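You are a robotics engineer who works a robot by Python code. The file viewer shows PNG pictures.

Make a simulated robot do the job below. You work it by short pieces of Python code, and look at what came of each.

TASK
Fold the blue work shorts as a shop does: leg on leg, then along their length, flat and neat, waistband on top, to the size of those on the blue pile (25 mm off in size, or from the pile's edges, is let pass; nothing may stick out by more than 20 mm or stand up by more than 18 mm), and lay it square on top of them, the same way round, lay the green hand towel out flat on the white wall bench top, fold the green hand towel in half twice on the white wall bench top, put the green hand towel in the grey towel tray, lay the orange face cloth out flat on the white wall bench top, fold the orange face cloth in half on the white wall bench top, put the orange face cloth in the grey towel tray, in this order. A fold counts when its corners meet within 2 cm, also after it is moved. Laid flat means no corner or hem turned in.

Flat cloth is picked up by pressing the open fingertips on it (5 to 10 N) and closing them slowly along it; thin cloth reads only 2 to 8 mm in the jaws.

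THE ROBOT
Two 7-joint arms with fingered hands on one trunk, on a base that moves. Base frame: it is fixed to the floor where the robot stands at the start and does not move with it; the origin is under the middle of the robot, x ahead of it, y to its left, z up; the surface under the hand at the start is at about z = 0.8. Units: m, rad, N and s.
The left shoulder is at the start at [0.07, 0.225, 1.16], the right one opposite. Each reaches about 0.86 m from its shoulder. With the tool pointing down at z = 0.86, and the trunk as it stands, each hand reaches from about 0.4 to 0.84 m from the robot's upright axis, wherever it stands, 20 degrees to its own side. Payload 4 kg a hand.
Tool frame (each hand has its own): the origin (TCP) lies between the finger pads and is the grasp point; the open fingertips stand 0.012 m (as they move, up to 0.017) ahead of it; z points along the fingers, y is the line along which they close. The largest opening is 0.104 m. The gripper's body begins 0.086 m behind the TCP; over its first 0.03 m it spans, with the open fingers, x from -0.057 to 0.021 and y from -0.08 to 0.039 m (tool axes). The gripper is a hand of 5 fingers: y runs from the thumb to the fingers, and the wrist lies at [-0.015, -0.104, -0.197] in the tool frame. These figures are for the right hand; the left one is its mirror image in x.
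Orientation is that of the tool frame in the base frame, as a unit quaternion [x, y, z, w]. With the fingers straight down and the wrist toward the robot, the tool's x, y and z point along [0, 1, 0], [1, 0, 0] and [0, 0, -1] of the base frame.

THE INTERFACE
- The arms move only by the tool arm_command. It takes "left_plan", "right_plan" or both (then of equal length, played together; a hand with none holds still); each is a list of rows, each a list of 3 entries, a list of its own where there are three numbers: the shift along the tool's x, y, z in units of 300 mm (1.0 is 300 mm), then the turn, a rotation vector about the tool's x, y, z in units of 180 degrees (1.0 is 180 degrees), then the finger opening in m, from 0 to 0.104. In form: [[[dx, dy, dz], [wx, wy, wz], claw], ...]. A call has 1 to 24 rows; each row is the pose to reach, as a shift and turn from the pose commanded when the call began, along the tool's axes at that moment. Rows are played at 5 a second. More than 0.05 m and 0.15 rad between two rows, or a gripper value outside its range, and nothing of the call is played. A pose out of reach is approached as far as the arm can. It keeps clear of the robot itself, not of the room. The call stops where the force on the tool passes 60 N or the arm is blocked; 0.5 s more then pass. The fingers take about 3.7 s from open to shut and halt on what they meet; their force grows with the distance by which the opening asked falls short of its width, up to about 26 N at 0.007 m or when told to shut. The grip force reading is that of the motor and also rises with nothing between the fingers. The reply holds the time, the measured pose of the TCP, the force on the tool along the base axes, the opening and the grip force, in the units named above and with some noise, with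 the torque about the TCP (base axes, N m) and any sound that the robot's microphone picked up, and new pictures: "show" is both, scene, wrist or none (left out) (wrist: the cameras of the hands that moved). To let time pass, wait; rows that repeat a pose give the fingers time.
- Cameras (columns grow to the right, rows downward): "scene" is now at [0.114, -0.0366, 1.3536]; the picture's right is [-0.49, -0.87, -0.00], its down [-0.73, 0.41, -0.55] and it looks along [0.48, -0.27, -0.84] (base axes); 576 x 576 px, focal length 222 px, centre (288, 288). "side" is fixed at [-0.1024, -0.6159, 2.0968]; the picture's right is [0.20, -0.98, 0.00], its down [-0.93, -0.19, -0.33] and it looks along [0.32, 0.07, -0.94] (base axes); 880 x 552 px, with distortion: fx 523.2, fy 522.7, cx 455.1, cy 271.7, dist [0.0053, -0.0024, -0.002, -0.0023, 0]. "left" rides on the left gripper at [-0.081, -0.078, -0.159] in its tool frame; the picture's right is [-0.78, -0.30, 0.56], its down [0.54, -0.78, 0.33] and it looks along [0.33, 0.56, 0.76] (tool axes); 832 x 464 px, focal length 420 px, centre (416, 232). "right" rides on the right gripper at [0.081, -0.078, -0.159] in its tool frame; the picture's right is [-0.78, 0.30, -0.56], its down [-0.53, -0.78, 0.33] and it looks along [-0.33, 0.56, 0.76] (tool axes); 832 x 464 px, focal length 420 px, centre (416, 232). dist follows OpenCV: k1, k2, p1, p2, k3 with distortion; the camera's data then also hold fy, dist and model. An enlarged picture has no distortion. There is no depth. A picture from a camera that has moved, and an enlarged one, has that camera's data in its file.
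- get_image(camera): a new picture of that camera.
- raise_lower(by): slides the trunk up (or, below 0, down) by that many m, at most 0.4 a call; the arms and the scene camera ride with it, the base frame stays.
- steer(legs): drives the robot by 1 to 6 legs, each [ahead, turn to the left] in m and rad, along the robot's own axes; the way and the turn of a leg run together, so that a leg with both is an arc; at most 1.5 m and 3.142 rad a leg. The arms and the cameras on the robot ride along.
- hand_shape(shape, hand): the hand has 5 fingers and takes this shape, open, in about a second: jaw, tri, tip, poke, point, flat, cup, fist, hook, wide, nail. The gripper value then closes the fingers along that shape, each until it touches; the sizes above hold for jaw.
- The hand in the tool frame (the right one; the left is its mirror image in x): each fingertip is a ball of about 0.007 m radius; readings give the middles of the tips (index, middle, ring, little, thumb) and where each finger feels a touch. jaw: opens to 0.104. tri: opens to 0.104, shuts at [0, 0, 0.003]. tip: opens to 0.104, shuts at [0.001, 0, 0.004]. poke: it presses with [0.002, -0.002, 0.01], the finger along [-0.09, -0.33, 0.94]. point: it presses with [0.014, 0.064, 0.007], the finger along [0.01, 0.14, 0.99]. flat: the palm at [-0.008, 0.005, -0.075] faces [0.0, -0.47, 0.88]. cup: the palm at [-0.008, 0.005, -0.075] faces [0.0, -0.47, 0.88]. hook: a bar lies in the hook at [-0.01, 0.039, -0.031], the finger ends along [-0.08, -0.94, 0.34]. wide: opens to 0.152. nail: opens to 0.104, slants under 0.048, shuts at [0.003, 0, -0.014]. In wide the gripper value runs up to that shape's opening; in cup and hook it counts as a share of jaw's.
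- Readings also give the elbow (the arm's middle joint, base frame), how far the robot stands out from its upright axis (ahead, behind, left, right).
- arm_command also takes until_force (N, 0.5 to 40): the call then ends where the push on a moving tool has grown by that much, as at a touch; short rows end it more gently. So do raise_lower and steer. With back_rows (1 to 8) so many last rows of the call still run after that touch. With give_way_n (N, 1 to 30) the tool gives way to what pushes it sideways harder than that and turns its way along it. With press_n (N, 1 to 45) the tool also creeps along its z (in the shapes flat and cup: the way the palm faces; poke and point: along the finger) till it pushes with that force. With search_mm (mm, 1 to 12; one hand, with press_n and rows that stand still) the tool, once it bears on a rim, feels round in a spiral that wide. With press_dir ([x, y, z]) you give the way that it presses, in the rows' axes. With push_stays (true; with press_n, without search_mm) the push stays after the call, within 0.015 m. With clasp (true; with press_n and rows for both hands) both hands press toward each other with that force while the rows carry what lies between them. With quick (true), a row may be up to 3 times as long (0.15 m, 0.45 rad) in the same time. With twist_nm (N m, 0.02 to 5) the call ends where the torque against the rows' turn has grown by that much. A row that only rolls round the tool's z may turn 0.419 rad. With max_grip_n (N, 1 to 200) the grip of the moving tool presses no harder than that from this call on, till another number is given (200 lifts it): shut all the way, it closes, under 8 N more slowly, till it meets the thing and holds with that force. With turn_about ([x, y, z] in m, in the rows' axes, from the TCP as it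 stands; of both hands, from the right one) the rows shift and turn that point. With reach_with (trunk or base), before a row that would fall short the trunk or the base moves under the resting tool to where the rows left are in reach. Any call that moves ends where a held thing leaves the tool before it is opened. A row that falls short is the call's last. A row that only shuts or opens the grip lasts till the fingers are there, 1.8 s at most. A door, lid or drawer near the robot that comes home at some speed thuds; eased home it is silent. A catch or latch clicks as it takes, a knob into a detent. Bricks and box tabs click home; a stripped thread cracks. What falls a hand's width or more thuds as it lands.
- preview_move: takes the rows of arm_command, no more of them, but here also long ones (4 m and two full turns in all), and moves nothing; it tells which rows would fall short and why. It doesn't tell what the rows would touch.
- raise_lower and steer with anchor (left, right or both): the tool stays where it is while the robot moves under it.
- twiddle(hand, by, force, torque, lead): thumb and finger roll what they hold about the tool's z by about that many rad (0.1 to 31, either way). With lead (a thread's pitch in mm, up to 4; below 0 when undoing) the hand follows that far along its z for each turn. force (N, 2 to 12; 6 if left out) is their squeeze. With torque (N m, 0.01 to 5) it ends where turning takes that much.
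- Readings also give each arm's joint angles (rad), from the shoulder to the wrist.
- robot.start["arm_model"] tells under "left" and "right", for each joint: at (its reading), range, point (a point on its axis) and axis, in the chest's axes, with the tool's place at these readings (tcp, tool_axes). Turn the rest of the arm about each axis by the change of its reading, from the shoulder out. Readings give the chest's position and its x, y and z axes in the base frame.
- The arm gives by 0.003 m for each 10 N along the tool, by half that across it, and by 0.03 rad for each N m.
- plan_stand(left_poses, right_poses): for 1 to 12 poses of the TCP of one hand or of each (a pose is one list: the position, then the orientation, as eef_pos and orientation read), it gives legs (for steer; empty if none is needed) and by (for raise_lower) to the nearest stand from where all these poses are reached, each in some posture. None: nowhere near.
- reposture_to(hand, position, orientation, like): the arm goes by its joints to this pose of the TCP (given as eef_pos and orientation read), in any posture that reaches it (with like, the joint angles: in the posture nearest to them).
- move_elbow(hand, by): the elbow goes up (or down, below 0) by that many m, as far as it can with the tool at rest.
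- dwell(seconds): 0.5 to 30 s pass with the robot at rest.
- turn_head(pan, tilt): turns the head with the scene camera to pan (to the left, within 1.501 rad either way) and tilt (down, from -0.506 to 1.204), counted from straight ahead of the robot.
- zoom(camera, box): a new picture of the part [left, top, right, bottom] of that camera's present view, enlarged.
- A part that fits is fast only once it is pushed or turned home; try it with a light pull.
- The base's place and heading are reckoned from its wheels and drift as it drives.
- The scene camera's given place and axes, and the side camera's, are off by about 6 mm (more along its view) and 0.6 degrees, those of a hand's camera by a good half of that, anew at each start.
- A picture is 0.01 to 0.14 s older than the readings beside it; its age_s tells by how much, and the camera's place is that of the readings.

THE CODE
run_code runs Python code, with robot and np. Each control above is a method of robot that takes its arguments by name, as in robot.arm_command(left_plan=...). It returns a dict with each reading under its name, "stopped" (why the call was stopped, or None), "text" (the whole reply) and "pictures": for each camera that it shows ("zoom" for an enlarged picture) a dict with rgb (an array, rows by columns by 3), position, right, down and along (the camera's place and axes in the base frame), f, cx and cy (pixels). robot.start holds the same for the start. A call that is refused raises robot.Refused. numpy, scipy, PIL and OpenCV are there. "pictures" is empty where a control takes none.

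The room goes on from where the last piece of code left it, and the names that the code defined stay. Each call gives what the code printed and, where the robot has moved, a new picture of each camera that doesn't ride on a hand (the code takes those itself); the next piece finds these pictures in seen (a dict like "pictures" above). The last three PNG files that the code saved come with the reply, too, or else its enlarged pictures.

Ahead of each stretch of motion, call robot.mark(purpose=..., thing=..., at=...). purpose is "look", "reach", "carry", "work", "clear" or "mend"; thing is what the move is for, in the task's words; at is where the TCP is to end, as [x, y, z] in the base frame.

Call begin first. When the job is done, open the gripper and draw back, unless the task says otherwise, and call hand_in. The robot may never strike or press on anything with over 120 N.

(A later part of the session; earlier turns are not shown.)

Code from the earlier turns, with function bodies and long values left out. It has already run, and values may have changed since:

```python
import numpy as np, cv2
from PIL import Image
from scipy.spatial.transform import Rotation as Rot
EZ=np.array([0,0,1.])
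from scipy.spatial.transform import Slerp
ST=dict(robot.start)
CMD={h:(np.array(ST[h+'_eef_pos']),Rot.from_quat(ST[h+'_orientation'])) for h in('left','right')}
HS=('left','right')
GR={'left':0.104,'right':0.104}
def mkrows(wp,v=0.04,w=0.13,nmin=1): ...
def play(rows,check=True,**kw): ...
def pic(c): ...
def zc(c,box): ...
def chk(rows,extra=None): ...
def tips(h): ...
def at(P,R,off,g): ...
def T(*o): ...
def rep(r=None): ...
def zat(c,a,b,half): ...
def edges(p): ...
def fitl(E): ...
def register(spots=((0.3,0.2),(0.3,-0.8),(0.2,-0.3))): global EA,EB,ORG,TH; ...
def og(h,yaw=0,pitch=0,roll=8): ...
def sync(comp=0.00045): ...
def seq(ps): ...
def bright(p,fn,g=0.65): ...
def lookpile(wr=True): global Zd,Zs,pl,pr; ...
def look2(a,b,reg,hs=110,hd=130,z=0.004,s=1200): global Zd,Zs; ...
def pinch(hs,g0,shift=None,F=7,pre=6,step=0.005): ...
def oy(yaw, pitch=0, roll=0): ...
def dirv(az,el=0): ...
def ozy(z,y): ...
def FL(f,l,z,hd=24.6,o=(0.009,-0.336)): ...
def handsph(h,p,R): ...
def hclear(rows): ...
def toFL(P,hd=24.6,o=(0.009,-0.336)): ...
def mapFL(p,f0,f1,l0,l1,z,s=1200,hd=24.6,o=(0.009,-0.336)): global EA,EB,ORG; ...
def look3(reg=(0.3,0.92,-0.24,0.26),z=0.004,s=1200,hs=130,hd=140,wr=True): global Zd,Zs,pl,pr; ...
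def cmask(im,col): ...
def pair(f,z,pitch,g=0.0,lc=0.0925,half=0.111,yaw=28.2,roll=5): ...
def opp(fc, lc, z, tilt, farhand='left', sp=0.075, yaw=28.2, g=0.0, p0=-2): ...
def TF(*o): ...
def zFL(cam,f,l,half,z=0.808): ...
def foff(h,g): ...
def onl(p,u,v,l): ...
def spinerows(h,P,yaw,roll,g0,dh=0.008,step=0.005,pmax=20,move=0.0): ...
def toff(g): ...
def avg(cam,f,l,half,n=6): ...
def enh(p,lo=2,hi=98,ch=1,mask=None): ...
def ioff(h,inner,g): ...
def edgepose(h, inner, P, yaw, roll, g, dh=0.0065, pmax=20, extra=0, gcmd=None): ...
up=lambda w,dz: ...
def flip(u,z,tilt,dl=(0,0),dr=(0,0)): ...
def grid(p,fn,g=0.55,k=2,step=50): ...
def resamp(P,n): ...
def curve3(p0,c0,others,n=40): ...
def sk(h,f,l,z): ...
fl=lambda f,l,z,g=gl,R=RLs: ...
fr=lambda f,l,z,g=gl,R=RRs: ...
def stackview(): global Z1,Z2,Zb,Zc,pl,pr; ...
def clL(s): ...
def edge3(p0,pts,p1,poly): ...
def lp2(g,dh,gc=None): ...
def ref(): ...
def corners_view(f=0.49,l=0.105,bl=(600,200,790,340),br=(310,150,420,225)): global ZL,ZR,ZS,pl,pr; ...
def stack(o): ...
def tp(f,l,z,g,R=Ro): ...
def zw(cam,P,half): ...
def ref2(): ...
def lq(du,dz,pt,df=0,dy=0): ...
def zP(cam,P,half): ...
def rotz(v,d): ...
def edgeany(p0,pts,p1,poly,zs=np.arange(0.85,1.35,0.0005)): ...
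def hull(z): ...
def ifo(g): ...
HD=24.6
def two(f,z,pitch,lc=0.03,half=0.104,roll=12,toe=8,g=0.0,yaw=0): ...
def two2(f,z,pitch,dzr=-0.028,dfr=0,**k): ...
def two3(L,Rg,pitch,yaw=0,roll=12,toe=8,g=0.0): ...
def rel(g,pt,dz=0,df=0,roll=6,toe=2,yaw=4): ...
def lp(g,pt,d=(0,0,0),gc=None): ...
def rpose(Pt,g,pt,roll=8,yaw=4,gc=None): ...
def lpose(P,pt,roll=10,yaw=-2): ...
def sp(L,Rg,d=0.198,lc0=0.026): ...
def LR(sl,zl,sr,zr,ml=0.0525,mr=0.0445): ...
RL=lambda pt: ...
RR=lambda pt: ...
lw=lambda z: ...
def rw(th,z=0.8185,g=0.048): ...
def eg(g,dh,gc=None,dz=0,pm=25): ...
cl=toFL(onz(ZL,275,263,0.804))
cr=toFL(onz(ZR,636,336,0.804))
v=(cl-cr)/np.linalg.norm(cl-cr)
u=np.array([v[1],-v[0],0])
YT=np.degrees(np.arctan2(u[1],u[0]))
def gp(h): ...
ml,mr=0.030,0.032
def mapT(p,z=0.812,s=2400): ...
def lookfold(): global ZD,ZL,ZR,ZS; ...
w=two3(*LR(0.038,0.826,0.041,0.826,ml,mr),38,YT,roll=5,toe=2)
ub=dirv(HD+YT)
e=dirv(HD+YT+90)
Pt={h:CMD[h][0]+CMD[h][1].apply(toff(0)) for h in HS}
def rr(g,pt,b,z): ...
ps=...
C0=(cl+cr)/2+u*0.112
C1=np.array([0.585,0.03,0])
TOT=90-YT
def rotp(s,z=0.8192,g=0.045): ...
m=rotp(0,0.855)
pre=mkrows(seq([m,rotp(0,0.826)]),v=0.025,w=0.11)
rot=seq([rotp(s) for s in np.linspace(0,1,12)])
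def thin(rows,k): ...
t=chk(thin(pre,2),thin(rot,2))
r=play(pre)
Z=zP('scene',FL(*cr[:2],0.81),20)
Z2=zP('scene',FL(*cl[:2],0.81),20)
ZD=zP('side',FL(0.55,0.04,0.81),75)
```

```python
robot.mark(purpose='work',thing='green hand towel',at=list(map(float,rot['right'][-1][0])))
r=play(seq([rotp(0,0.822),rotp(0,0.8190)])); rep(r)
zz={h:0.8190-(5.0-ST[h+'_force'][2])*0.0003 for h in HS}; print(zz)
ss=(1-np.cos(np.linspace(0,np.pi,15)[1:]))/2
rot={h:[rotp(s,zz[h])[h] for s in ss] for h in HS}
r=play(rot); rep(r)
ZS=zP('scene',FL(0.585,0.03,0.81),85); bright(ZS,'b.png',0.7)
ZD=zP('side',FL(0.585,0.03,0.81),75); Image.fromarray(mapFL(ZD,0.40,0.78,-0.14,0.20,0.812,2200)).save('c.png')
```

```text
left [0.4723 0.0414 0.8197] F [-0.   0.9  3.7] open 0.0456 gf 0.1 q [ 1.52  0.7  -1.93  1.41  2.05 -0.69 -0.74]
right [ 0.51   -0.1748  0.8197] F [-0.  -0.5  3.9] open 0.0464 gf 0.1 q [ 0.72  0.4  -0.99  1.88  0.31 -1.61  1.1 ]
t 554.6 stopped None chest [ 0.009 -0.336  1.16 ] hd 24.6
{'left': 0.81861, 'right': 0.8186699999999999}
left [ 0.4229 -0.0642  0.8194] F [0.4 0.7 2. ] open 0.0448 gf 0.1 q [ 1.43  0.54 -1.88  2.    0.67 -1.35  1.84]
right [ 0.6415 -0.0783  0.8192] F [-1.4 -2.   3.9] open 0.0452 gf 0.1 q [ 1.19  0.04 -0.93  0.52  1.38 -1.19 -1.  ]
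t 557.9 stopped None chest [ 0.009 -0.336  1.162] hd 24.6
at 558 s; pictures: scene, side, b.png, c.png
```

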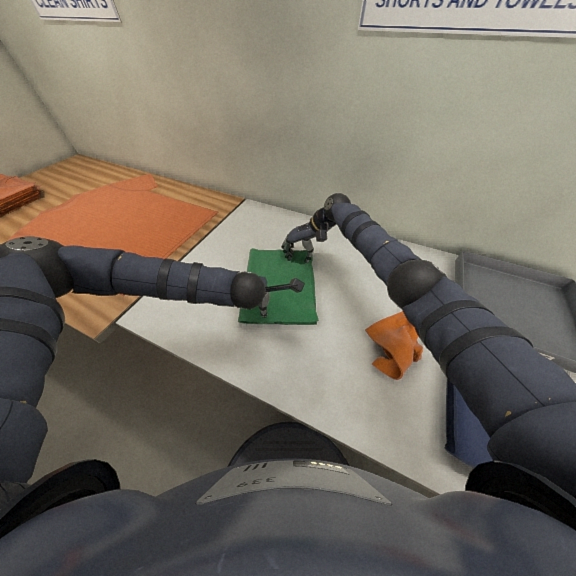

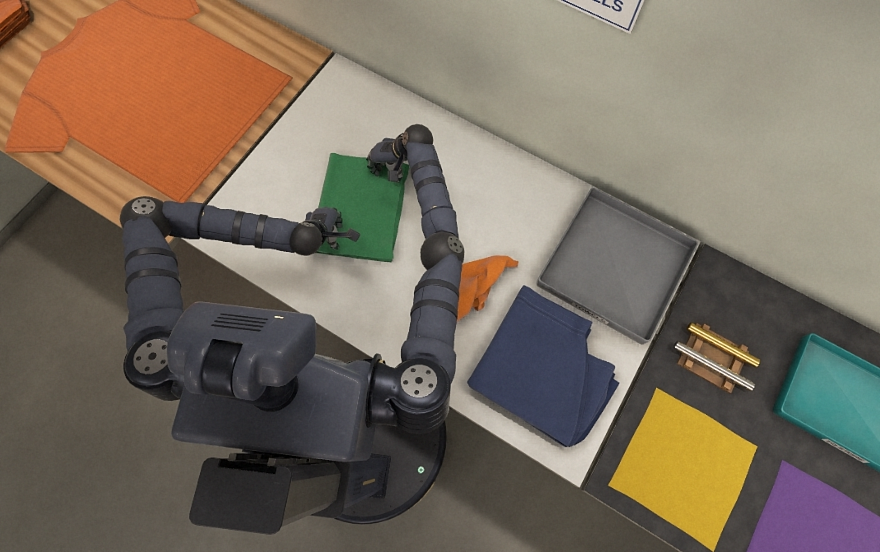

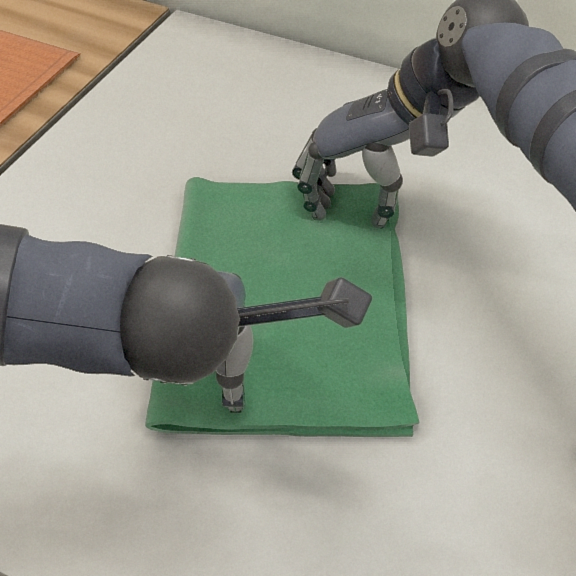

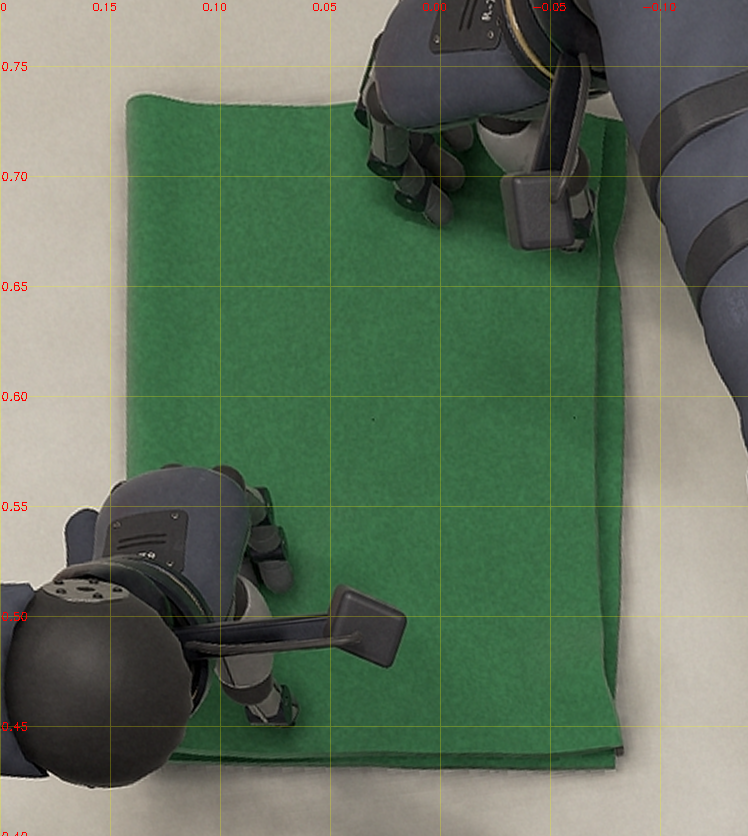

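```python
sync()
RO={'left':-9,'right':9}; YW={'left':HD-13,'right':HD+13}
PIN={'left':FL(0.689,0.111,0.8150),'right':FL(0.685,-0.050,0.8150)}
def eg(g,dh=0.005,gc=None,dz=0,pm=18): return {h:edgepose(h,'t',PIN[h]+EZ*dz,YW[h],RO[h],g,dh=dh,pmax=pm,gcmd=gc) for h in HS}
w1={h:up((CMD[h][0],CMD[h][1],0.047),0.022) for h in HS}
e1=eg(0.054,dz=0.035)
w2={h:((CMD[h][0]*0.4+e1[h][0]*0.6)+EZ*0.025,Slerp([0,1],Rot.concatenate([CMD[h][1],e1[h][1]]))(0.6),0.052) for h in HS}
w2['left']=(w2['left'][0]+dirv(HD+90)*0.015,w2['left'][1],0.052)
pre=mkrows(seq([w1,w2,eg(0.054,dz=0.02),eg(0.054,dz=0.004)]),v=0.028,w=0.11)
cl_=seq([eg(0.054),eg(0.03),eg(0.008)])
GO={'left':np.array([0.0,0.0,0.003]),'right':np.array([0.0,0.0,0.003])}
fl=seq([two3((f,0.110,z),(f,-0.047,z),pt,0,roll=9,toe=13) for f,z,pt in ((0.66,0.90,10),(0.59,0.99,40),(0.50,1.03,60),(0.585,0.915,45),(0.47,0.835,38))])
print(len(pre['left']),hclear(pre).min(),hclear(cl_),hclear(fl)); print(chk(thin(pre,2),{h:cl_[h]+fl[h] for h in HS}))
```

```text
12 0.016 [0.016 0.019 0.018] [0.032 0.032 0.032 0.032 0.032]
every row is in reach
at 558 s; pictures: scene, side
```

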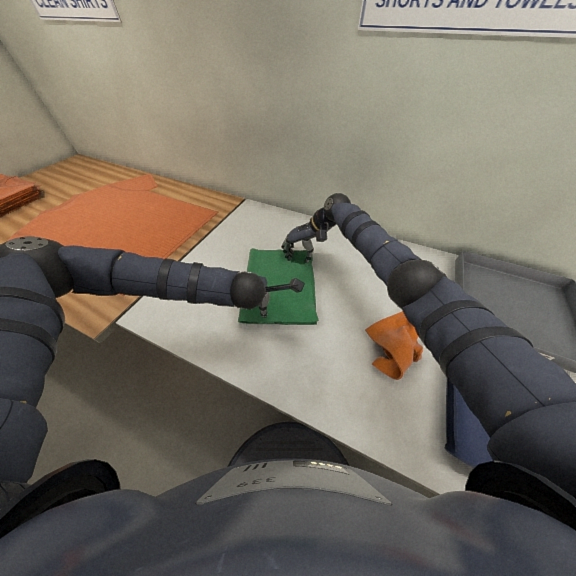

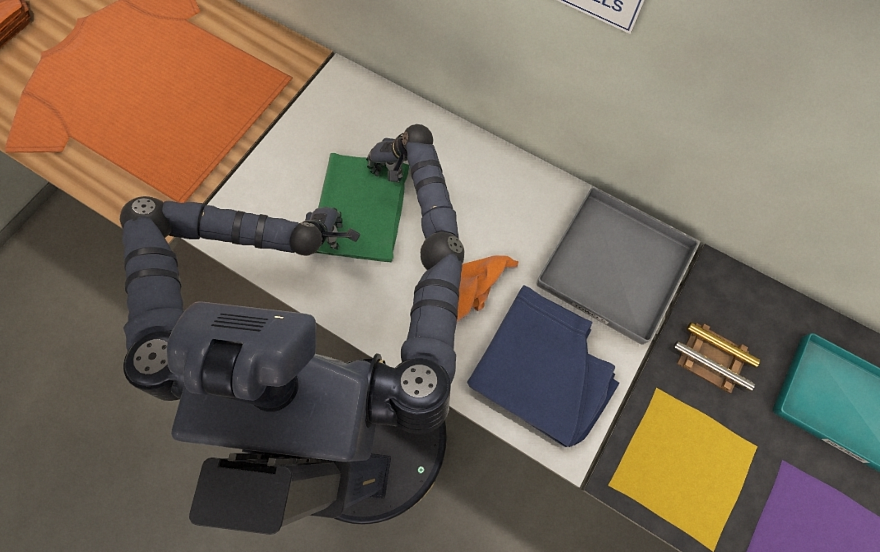

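```python
robot.mark(purpose='reach',thing='green hand towel',at=list(map(float,pre['right'][-1][0])))
r=play(pre); rep(r)
for h in HS: print(h,np.array([toFL(t) for t in tips(h)]).round(4)[[0,1,2,4]].tolist())
ZL=zw('left',FL(0.715,0.105,0.81),110); ZR=zw('right',FL(0.715,-0.045,0.81),110); bright({'rgb':np.vstack([ZL['rgb'],ZR['rgb']])},'a.png',0.7)
ZS=zP('scene',FL(0.585,0.03,0.81),85); bright(ZS,'b.png',0.7)
ZD=zP('side',FL(0.585,0.03,0.81),75); Image.fromarray(mapFL(ZD,0.40,0.78,-0.14,0.20,0.812,2200)).save('c.png')
```

```text
left [0.6232 0.06   0.8192] F [0.5 1.6 0.4] open 0.0532 gf 0.1 q [ 1.38  0.35 -1.7   0.92  1.41 -0.7   0.5 ]
right [ 0.6814 -0.075   0.8212] F [-0.2 -1.5  2.3] open 0.0524 gf 0.2 q [ 1.11  0.17 -1.04  0.87  0.85 -0.98  0.43]
t 560.9 stopped None chest [ 0.009 -0.336  1.162] hd 24.6
left [[0.7545, 0.0903, 0.8139], [0.7575, 0.1076, 0.8116], [0.7629, 0.1243, 0.8128], [0.6888, 0.1118, 0.8182]]
right [[0.7509, -0.03, 0.8173], [0.7542, -0.0454, 0.8139], [0.7589, -0.0614, 0.8148], [0.686, -0.0505, 0.8196]]
at 561 s; pictures: scene, side, a.png, b.png, c.png
```

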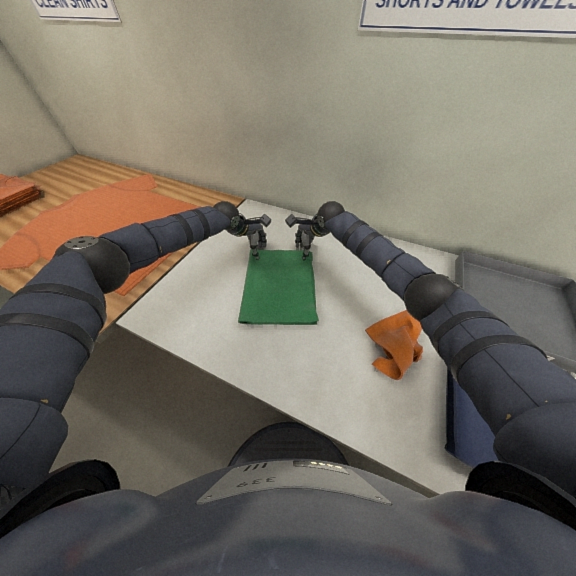

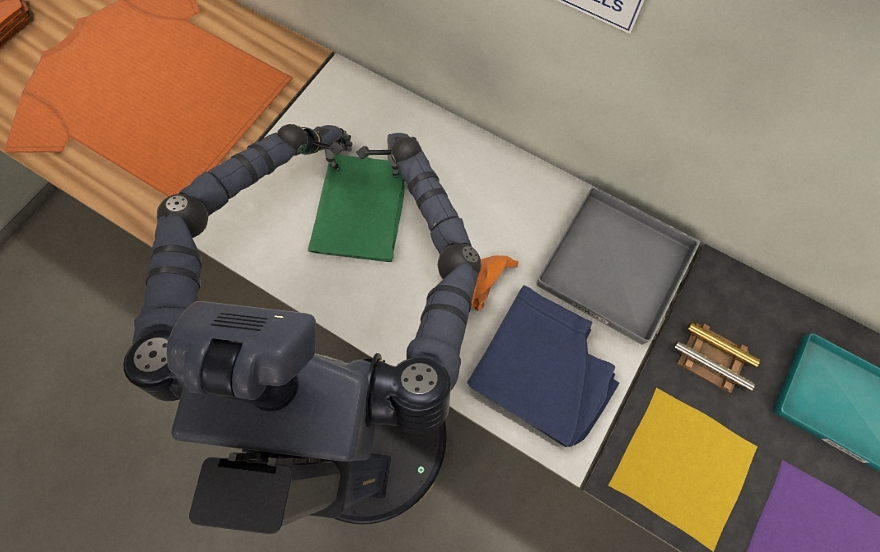

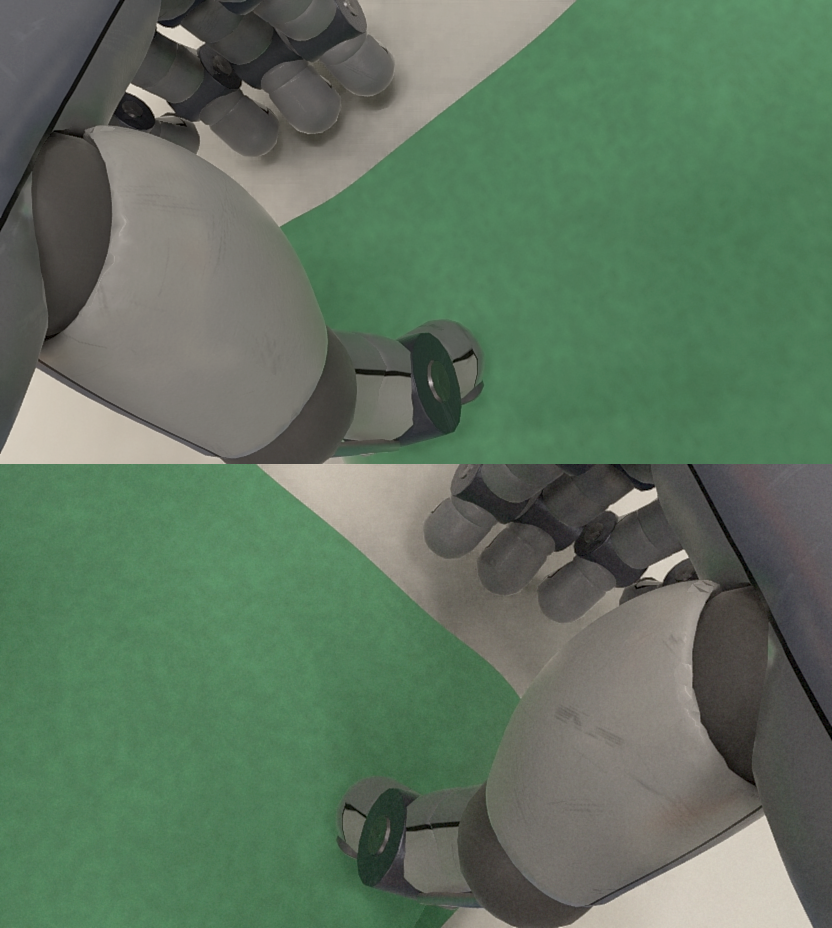

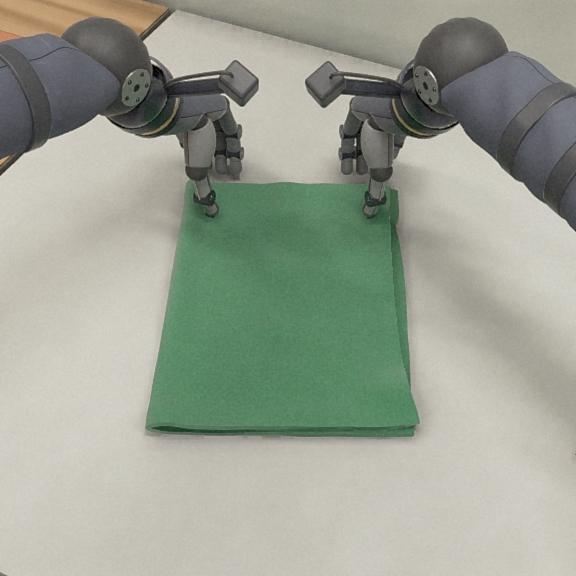

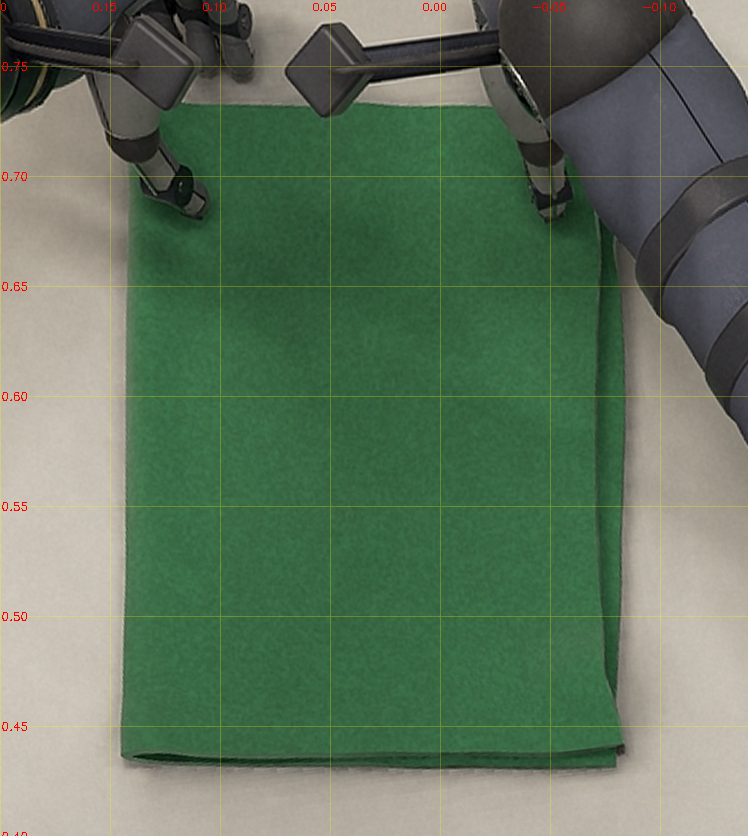

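```python
PIN['right']=PIN['right']-EZ*0.002; PIN['left']=PIN['left']-EZ*0.0005
robot.mark(purpose='work',thing='green hand towel',at=list(map(float,PIN['right'])))
r=play(seq([eg(0.054),eg(0.048),eg(0.042),eg(0.036),eg(0.030),eg(0.024),eg(0.018)])); rep(r)
for h in HS: print(h,np.array([toFL(t) for t in tips(h)]).round(4)[[0,1,2,4]].tolist())
ZL=zw('left',FL(0.70,0.105,0.82),90); ZR=zw('right',FL(0.70,-0.045,0.82),90); bright({'rgb':np.vstack([ZL['rgb'],ZR['rgb']])},'a.png',0.7)
ZS=zP('scene',FL(0.70,0.03,0.82),45); bright(ZS,'b.png',0.7)
```

```text
left [0.6054 0.0566 0.8148] F [ 1.7 -0.1  0.4] open 0.0186 gf 12.2 q [ 1.4   0.37 -1.74  0.97  1.44 -0.74  0.52]
right [ 0.6673 -0.0856  0.8154] F [-0.7  1.8  2. ] open 0.0171 gf 9.3 q [ 1.1   0.19 -1.04  0.92  0.86 -1.05  0.45]
t 562.9 stopped None chest [ 0.009 -0.336  1.161] hd 24.6
left [[0.7162, 0.0995, 0.8116], [0.7207, 0.1167, 0.8096], [0.7242, 0.1328, 0.8088], [0.6984, 0.1097, 0.8162]]
right [[0.7135, -0.0377, 0.812], [0.7182, -0.0544, 0.8093], [0.7212, -0.0704, 0.8095], [0.6944, -0.0467, 0.8153]]
at 563 s; pictures: scene, side, a.png, b.png
```

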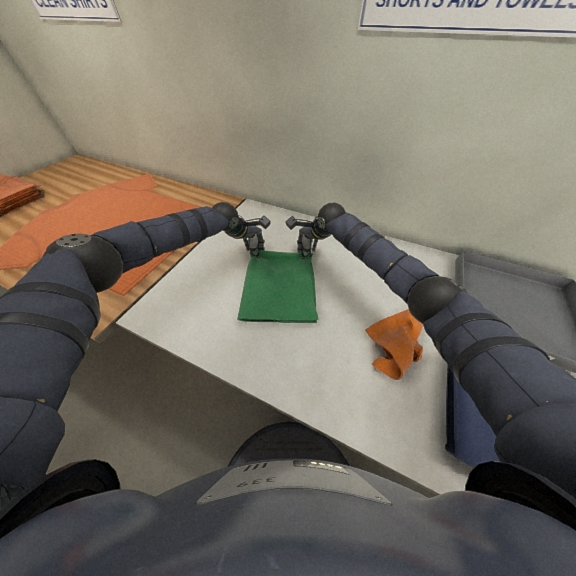

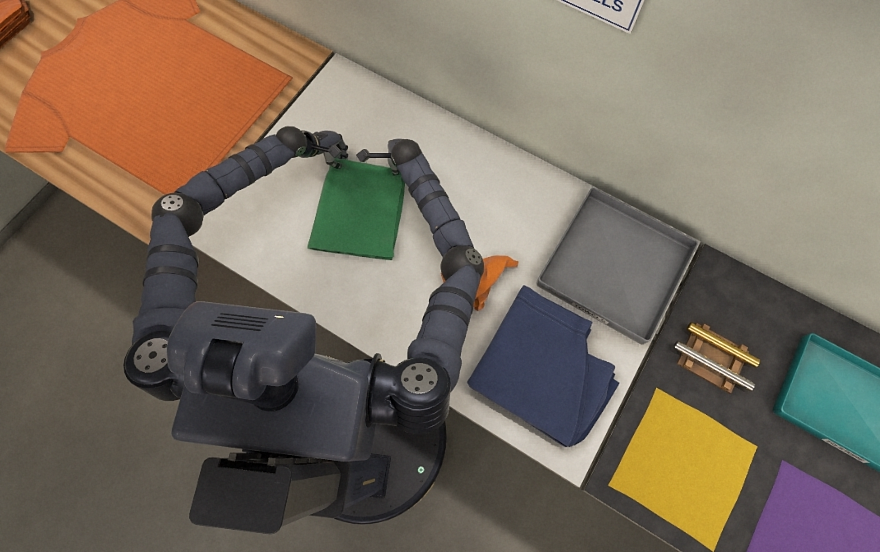

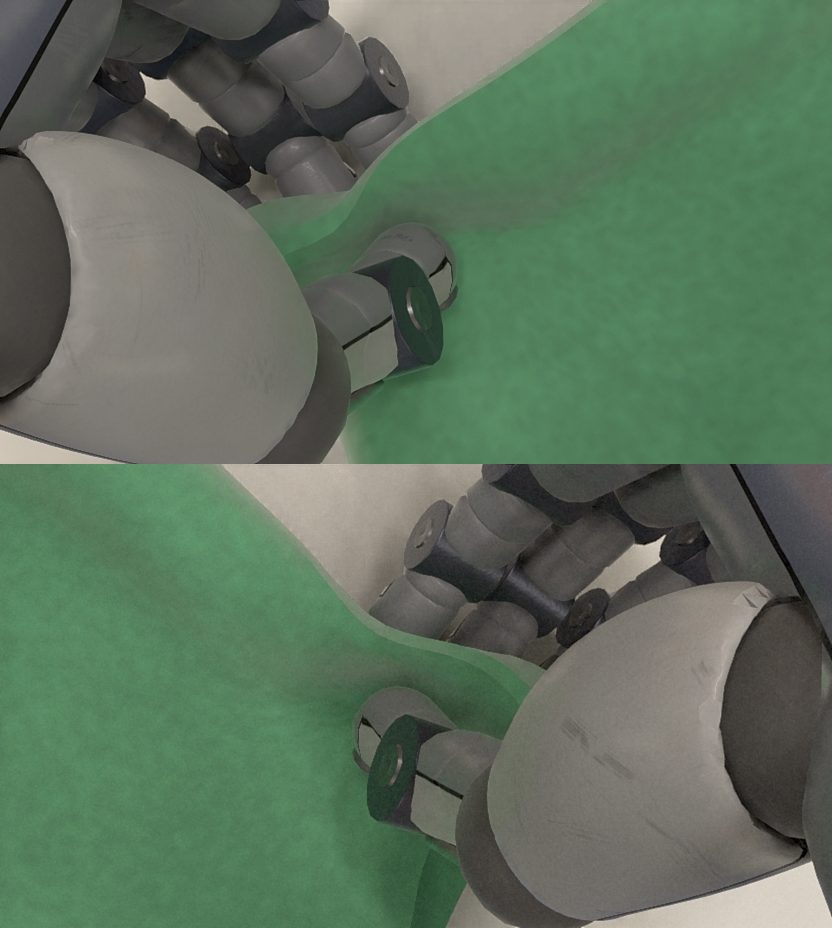

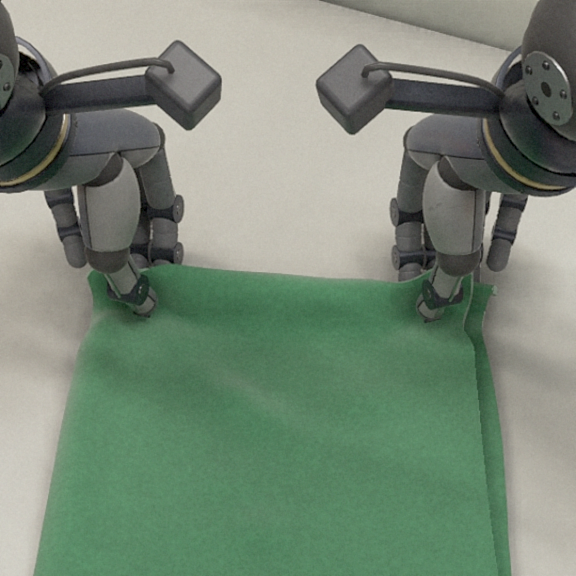

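```python
for h in HS: PIN[h]=PIN[h]+dirv(YW[h])*0.005
r=play(seq([eg(0.013),eg(0.008)]+[eg(0.008,gc=0)]*3)); rep(r)
for h in HS: print(h,np.array(ST[h+'_fingertips']).tolist())
sync()
for h in HS:
    t=np.array(ST[h+'_fingertips']); GO[h]=t[0]*0.25+t[1]*0.25+t[4]*0.5
gl,gr=toFL(gp('left')),toFL(gp('right')); print(gl,gr)
ps=[two3((gl[0]-0.004,gl[1],0.83),(gr[0]-0.004,gr[1],0.83),-12,0,roll=9,toe=13),two3((gl[0]-0.035,gl[1],0.885),(gr[0]-0.035,gr[1],0.885),8,0,roll=9,toe=13)]
rows=mkrows(seq(ps),v=0.016,w=0.08); print(hclear(rows).min())
r=play(rows); rep(r)
ZL=zw('left',gp('left'),110); ZR=zw('right',gp('right'),110); bright({'rgb':np.vstack([ZL['rgb'],ZR['rgb']])},'a.png',0.7)
ZS=zP('scene',FL(0.66,0.03,0.86),45); bright(ZS,'b.png',0.6)
```

```text
left [0.6075 0.0565 0.8152] F [ 1.5 -1.4  2.1] open 0.0099 gf 26.5 q [ 1.4   0.34 -1.72  0.91  1.48 -0.78  0.47]
right [ 0.6686 -0.0851  0.8158] F [-0.8  0.2  3.8] open 0.0057 gf 25.5 q [ 1.12  0.16 -1.04  0.86  0.89 -1.07  0.42]
t 564.7 stopped None chest [ 0.009 -0.336  1.161] hd 24.6
left [[-0.0034, 0.0134, 0.0041], [0.0112, 0.0116, 0.0028], [0.0281, 0.0076, 0.0011], [0.0427, 0.0091, -0.0129], [-0.0006, -0.0073, 0.0011]]
right [[0.0075, 0.0117, 0.0036], [-0.0105, 0.0105, 0.0038], [-0.0268, 0.0064, 0.0012], [-0.0432, 0.0066, -0.0119], [0.0021, -0.0078, 0.0026]]
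[0.71001346 0.10845594 0.81236309] [ 0.70512902 -0.04543883  0.8125327 ]
0.025
left [0.5748 0.0422 0.8867] F [ 0.2  0.3 -0.2] open 0.0065 gf 26.2 q [ 1.51  0.61 -1.78  1.5   0.96 -0.69  1.03]
right [ 0.6357 -0.1001  0.8876] F [-0.3  0.5 -0.2] open 0.0008 gf 26.4 q [ 1.03  0.4  -1.05  1.46  0.65 -1.09  0.74]
t 567.2 stopped None chest [ 0.01  -0.336  1.162] hd 24.6
at 567 s; pictures: scene, side, a.png, b.png
```

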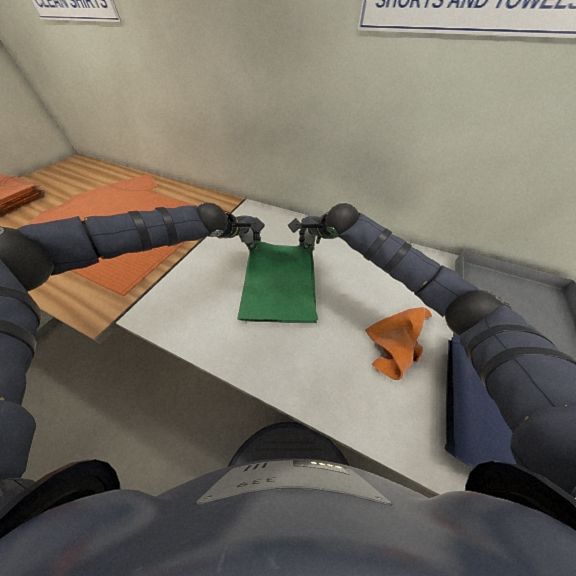

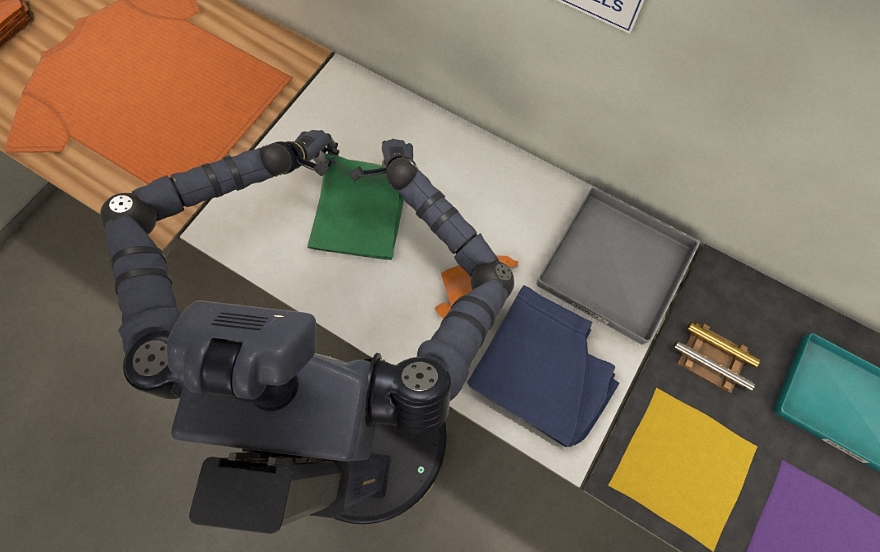

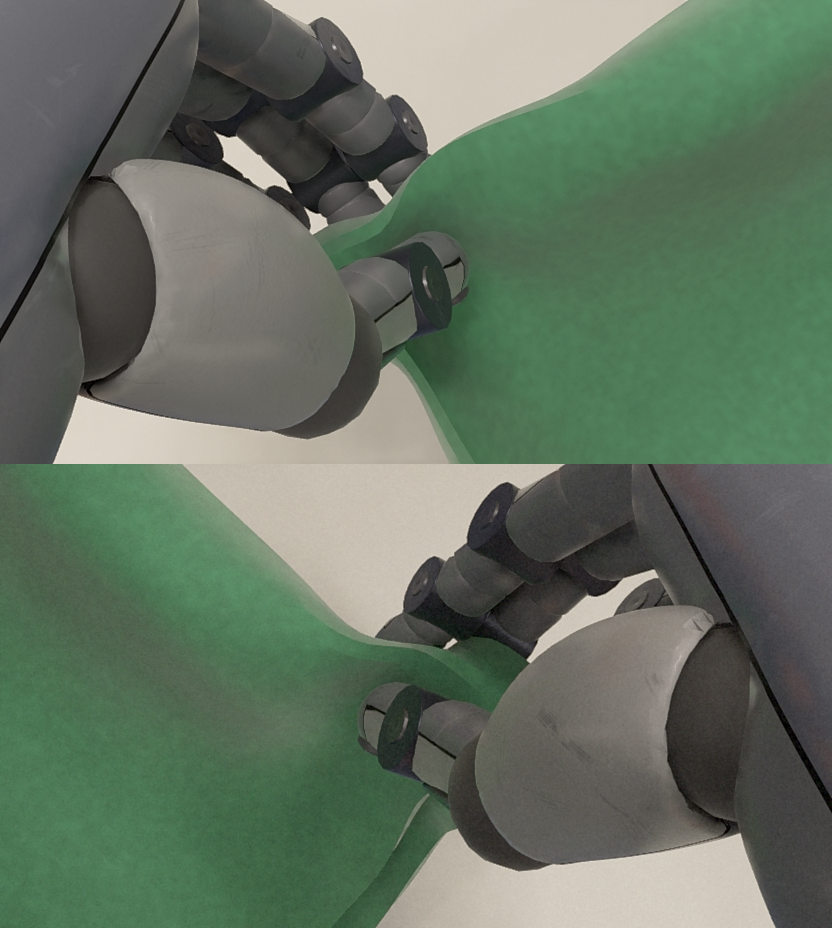

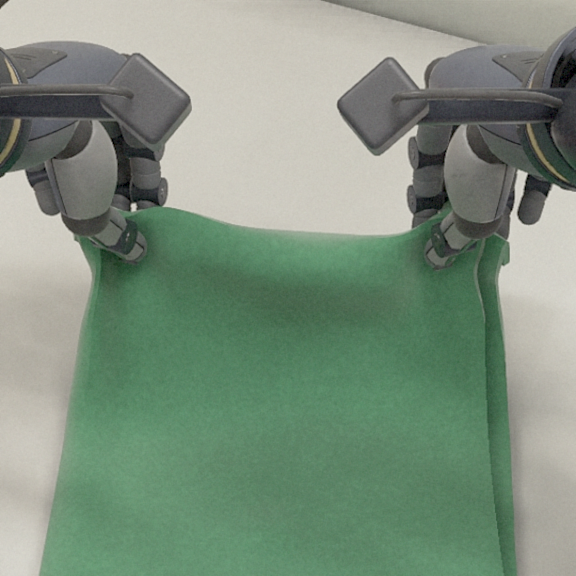

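```python
lL,lR=0.1115,-0.0495
def sf(f,z,pt,dr=0.0,roll=9,toe=12): return two3((f,lL,z),(f-0.004+dr,lR,z),pt,0,roll=roll,toe=toe)
ps=[sf(0.625,0.962,35),sf(0.555,1.018,54),sf(0.505,1.036,60)]
rows=mkrows(seq(ps),v=0.022,w=0.09); print(len(rows['left']),hclear(rows).min(),chk(rows))
robot.mark(purpose='work',thing='green hand towel',at=list(map(float,ps[-1]['right'][0])))
r=play(rows); rep(r)
pl=pic('left'); pr=pic('right'); bright({'rgb':np.vstack([pl['rgb'],pr['rgb']])},'a.png',0.7)
ZS=zP('scene',FL(0.47,0.03,0.84),60); bright(ZS,'b.png',0.6)
ZD=zP('side',FL(0.47,0.03,0.84),40); bright(ZD,'c.png',0.6)
```

```text
12 0.029 every row is in reach
left [ 0.4185 -0.0255  1.0351] F [-1.3  1.4  1. ] open 0.0046 gf 26.2 q [ 1.2   0.96 -1.67  2.48 -0.57 -1.3   1.58]
right [ 0.4825 -0.1737  1.036 ] F [-0.9 -0.4  0.1] open 0.0004 gf 26.0 q [ 0.65  0.63 -1.12  2.42 -0.58 -1.23  1.09]
t 570.1 stopped None chest [ 0.01  -0.335  1.162] hd 24.6
at 571 s; pictures: scene, side, a.png, b.png, c.png
```

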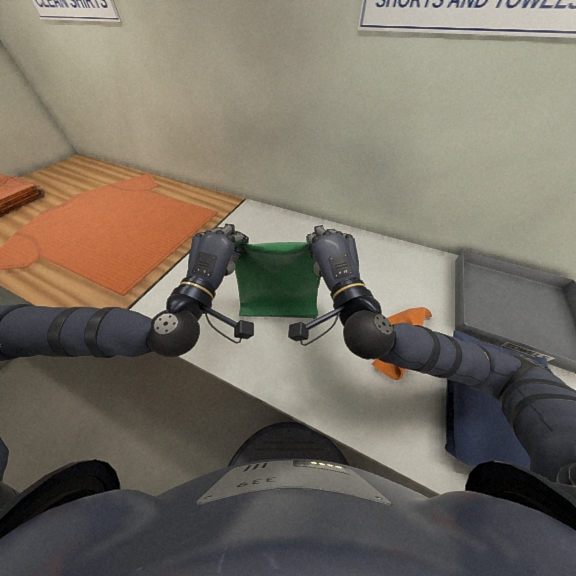

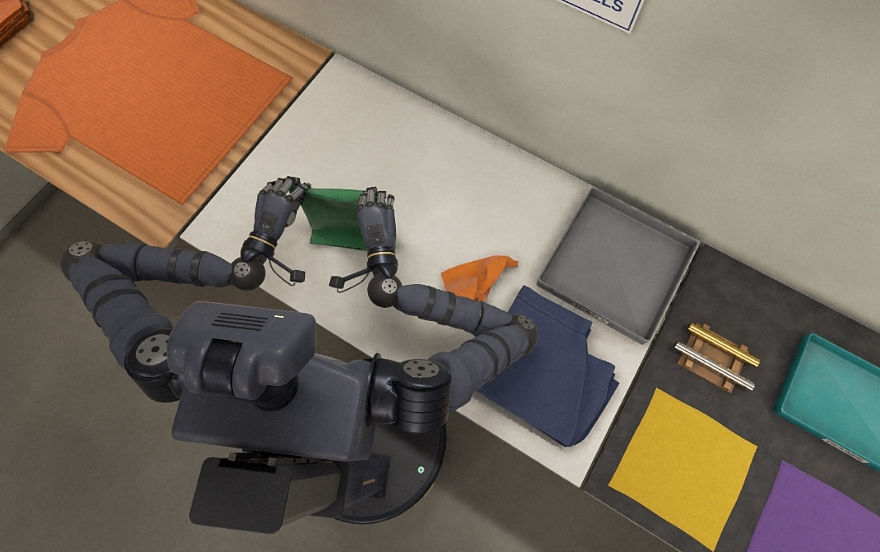

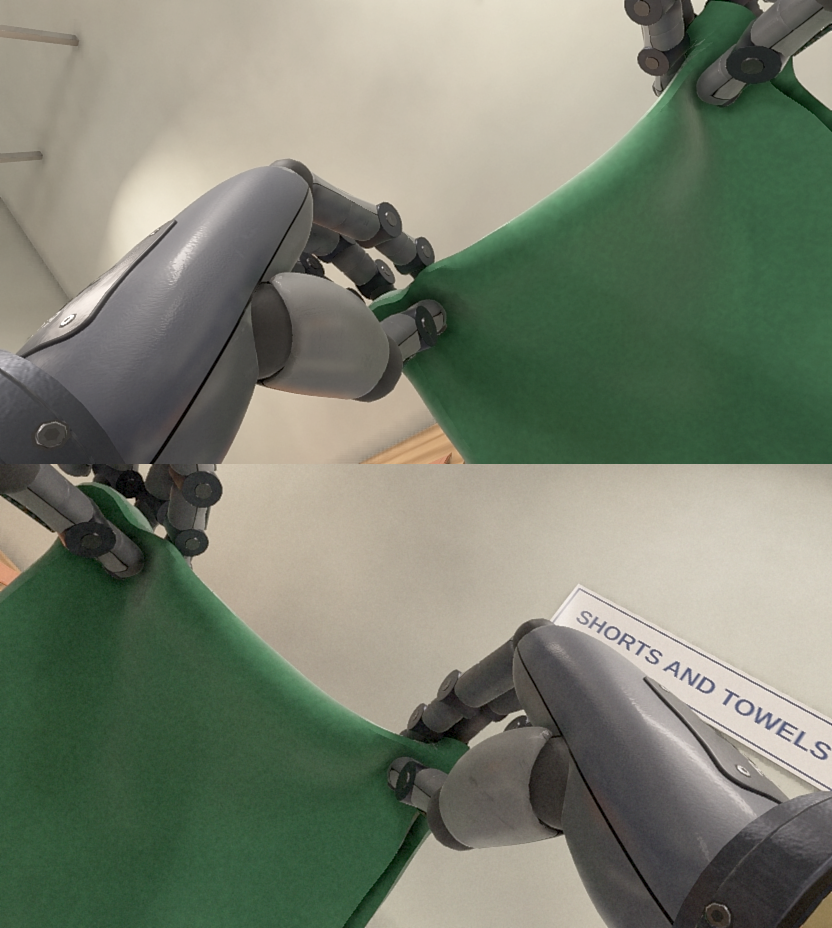

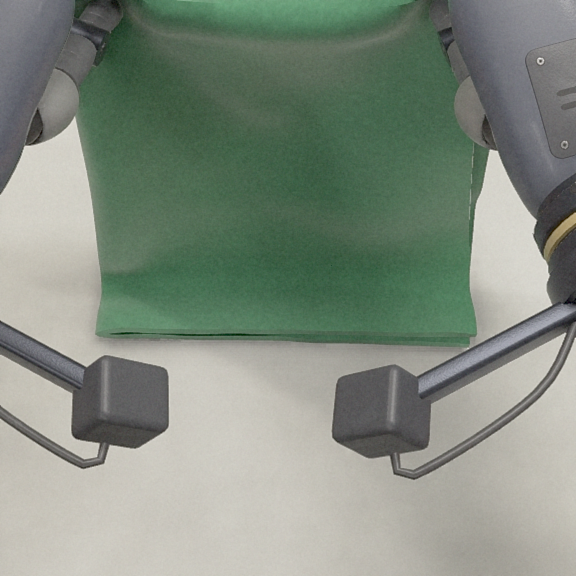

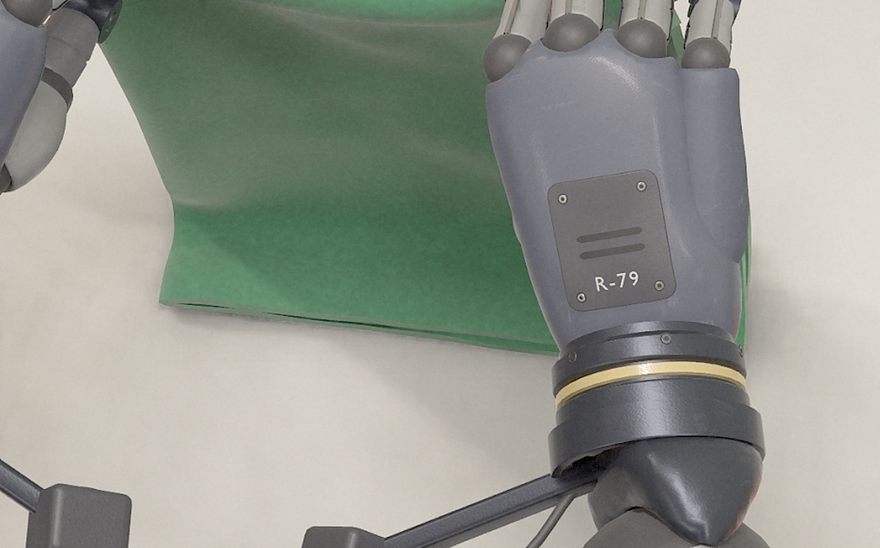

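```python
import inspect
print(GO, GR)
print({h:(np.round(toFL(gp(h)),4)) for h in ['left','right']} if 'left' in CMD else CMD.keys())
```

```text
{'left': array([0.00165 , 0.0026  , 0.002275]), 'right': array([0.0003 , 0.00165, 0.00315])} {'left': 0.0, 'right': 0.0}
{'left': array([0.505 , 0.1115, 1.036 ]), 'right': array([ 0.501 , -0.0495,  1.036 ])}
at 571 s; pictures: none, as the robot has not moved
```

```python
ps=pic('scene'); pd=pic('side')
from PIL import Image
Image.fromarray(ps['rgb']).resize((1152,1152)).save('/tmp/a.png')
Image.fromarray(pd['rgb']).save('/tmp/b.png')
```

```text
at 571 s; pictures: a.png, b.png
```

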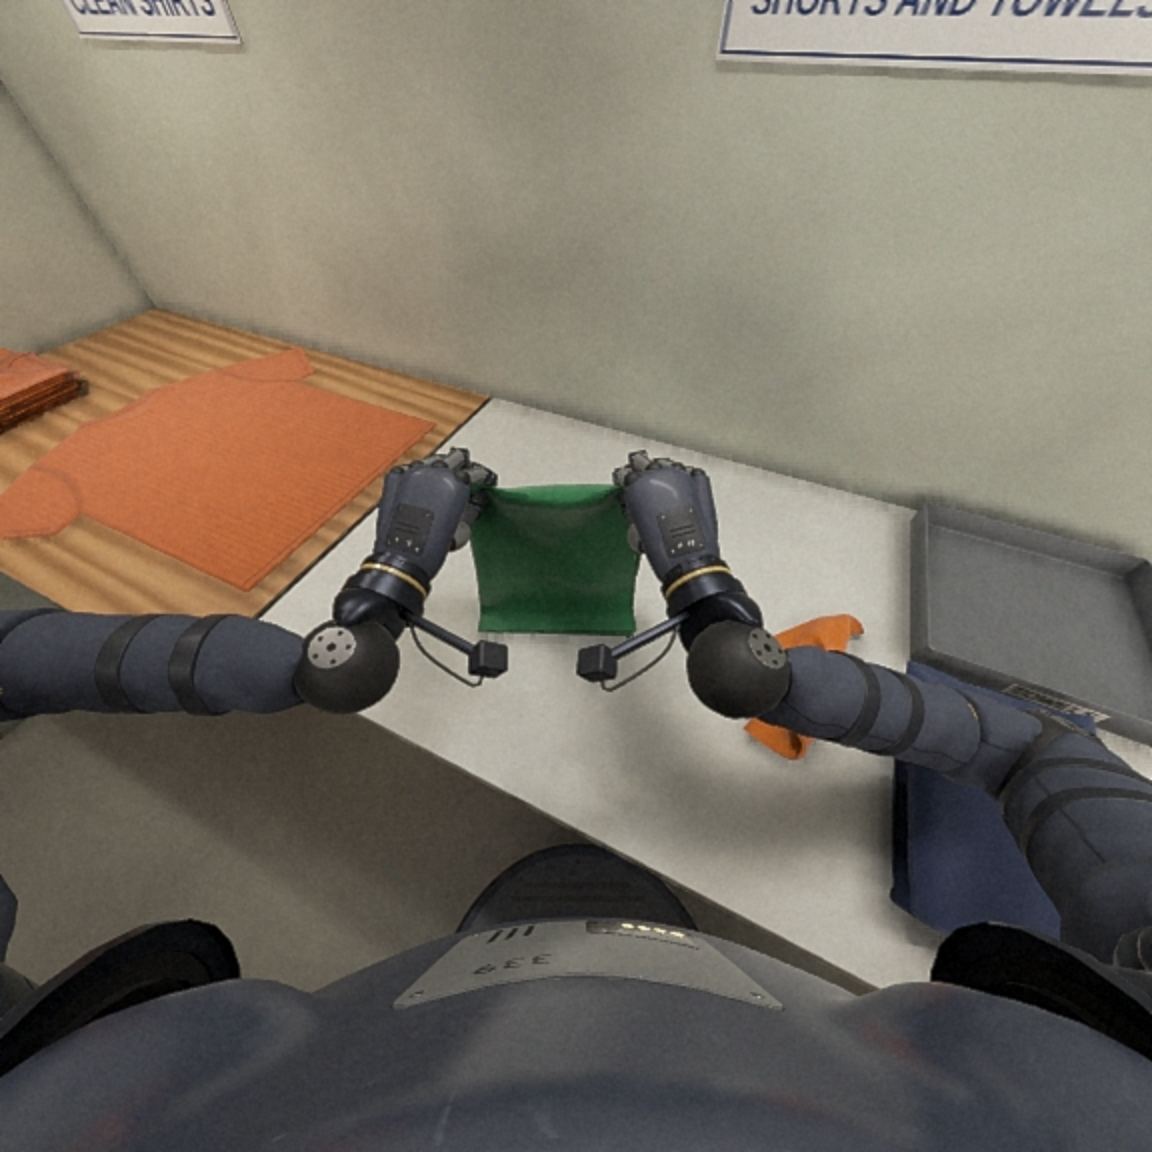

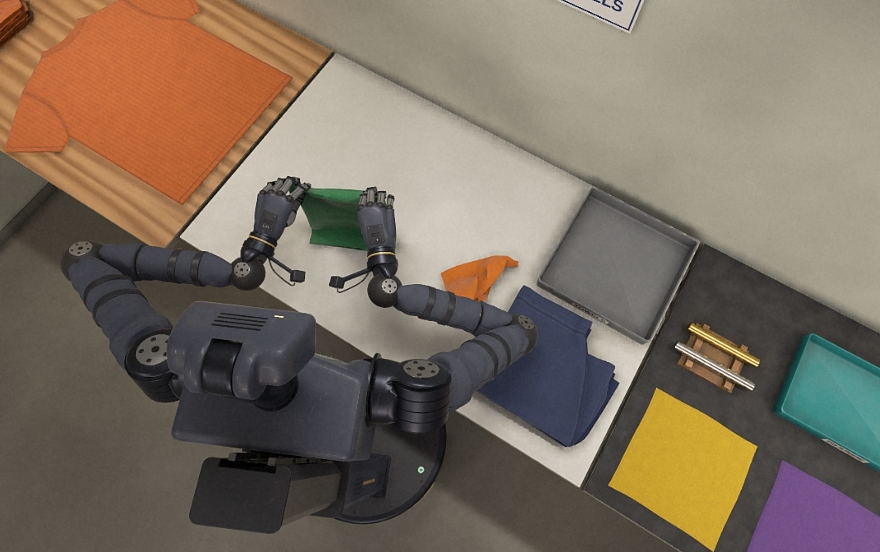

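```python
ZS=zc('scene',[225,225,335,335]); bright(ZS,'/tmp/a.png',0.8)
ZL=pic('left'); bright(ZL,'/tmp/b.png',0.7)
ZR=pic('right'); bright(ZR,'/tmp/c.png',0.7)
print(ZS['rgb'].shape)
```

```text
(576, 576, 3)
at 571 s; pictures: a.png, b.png, c.png
```

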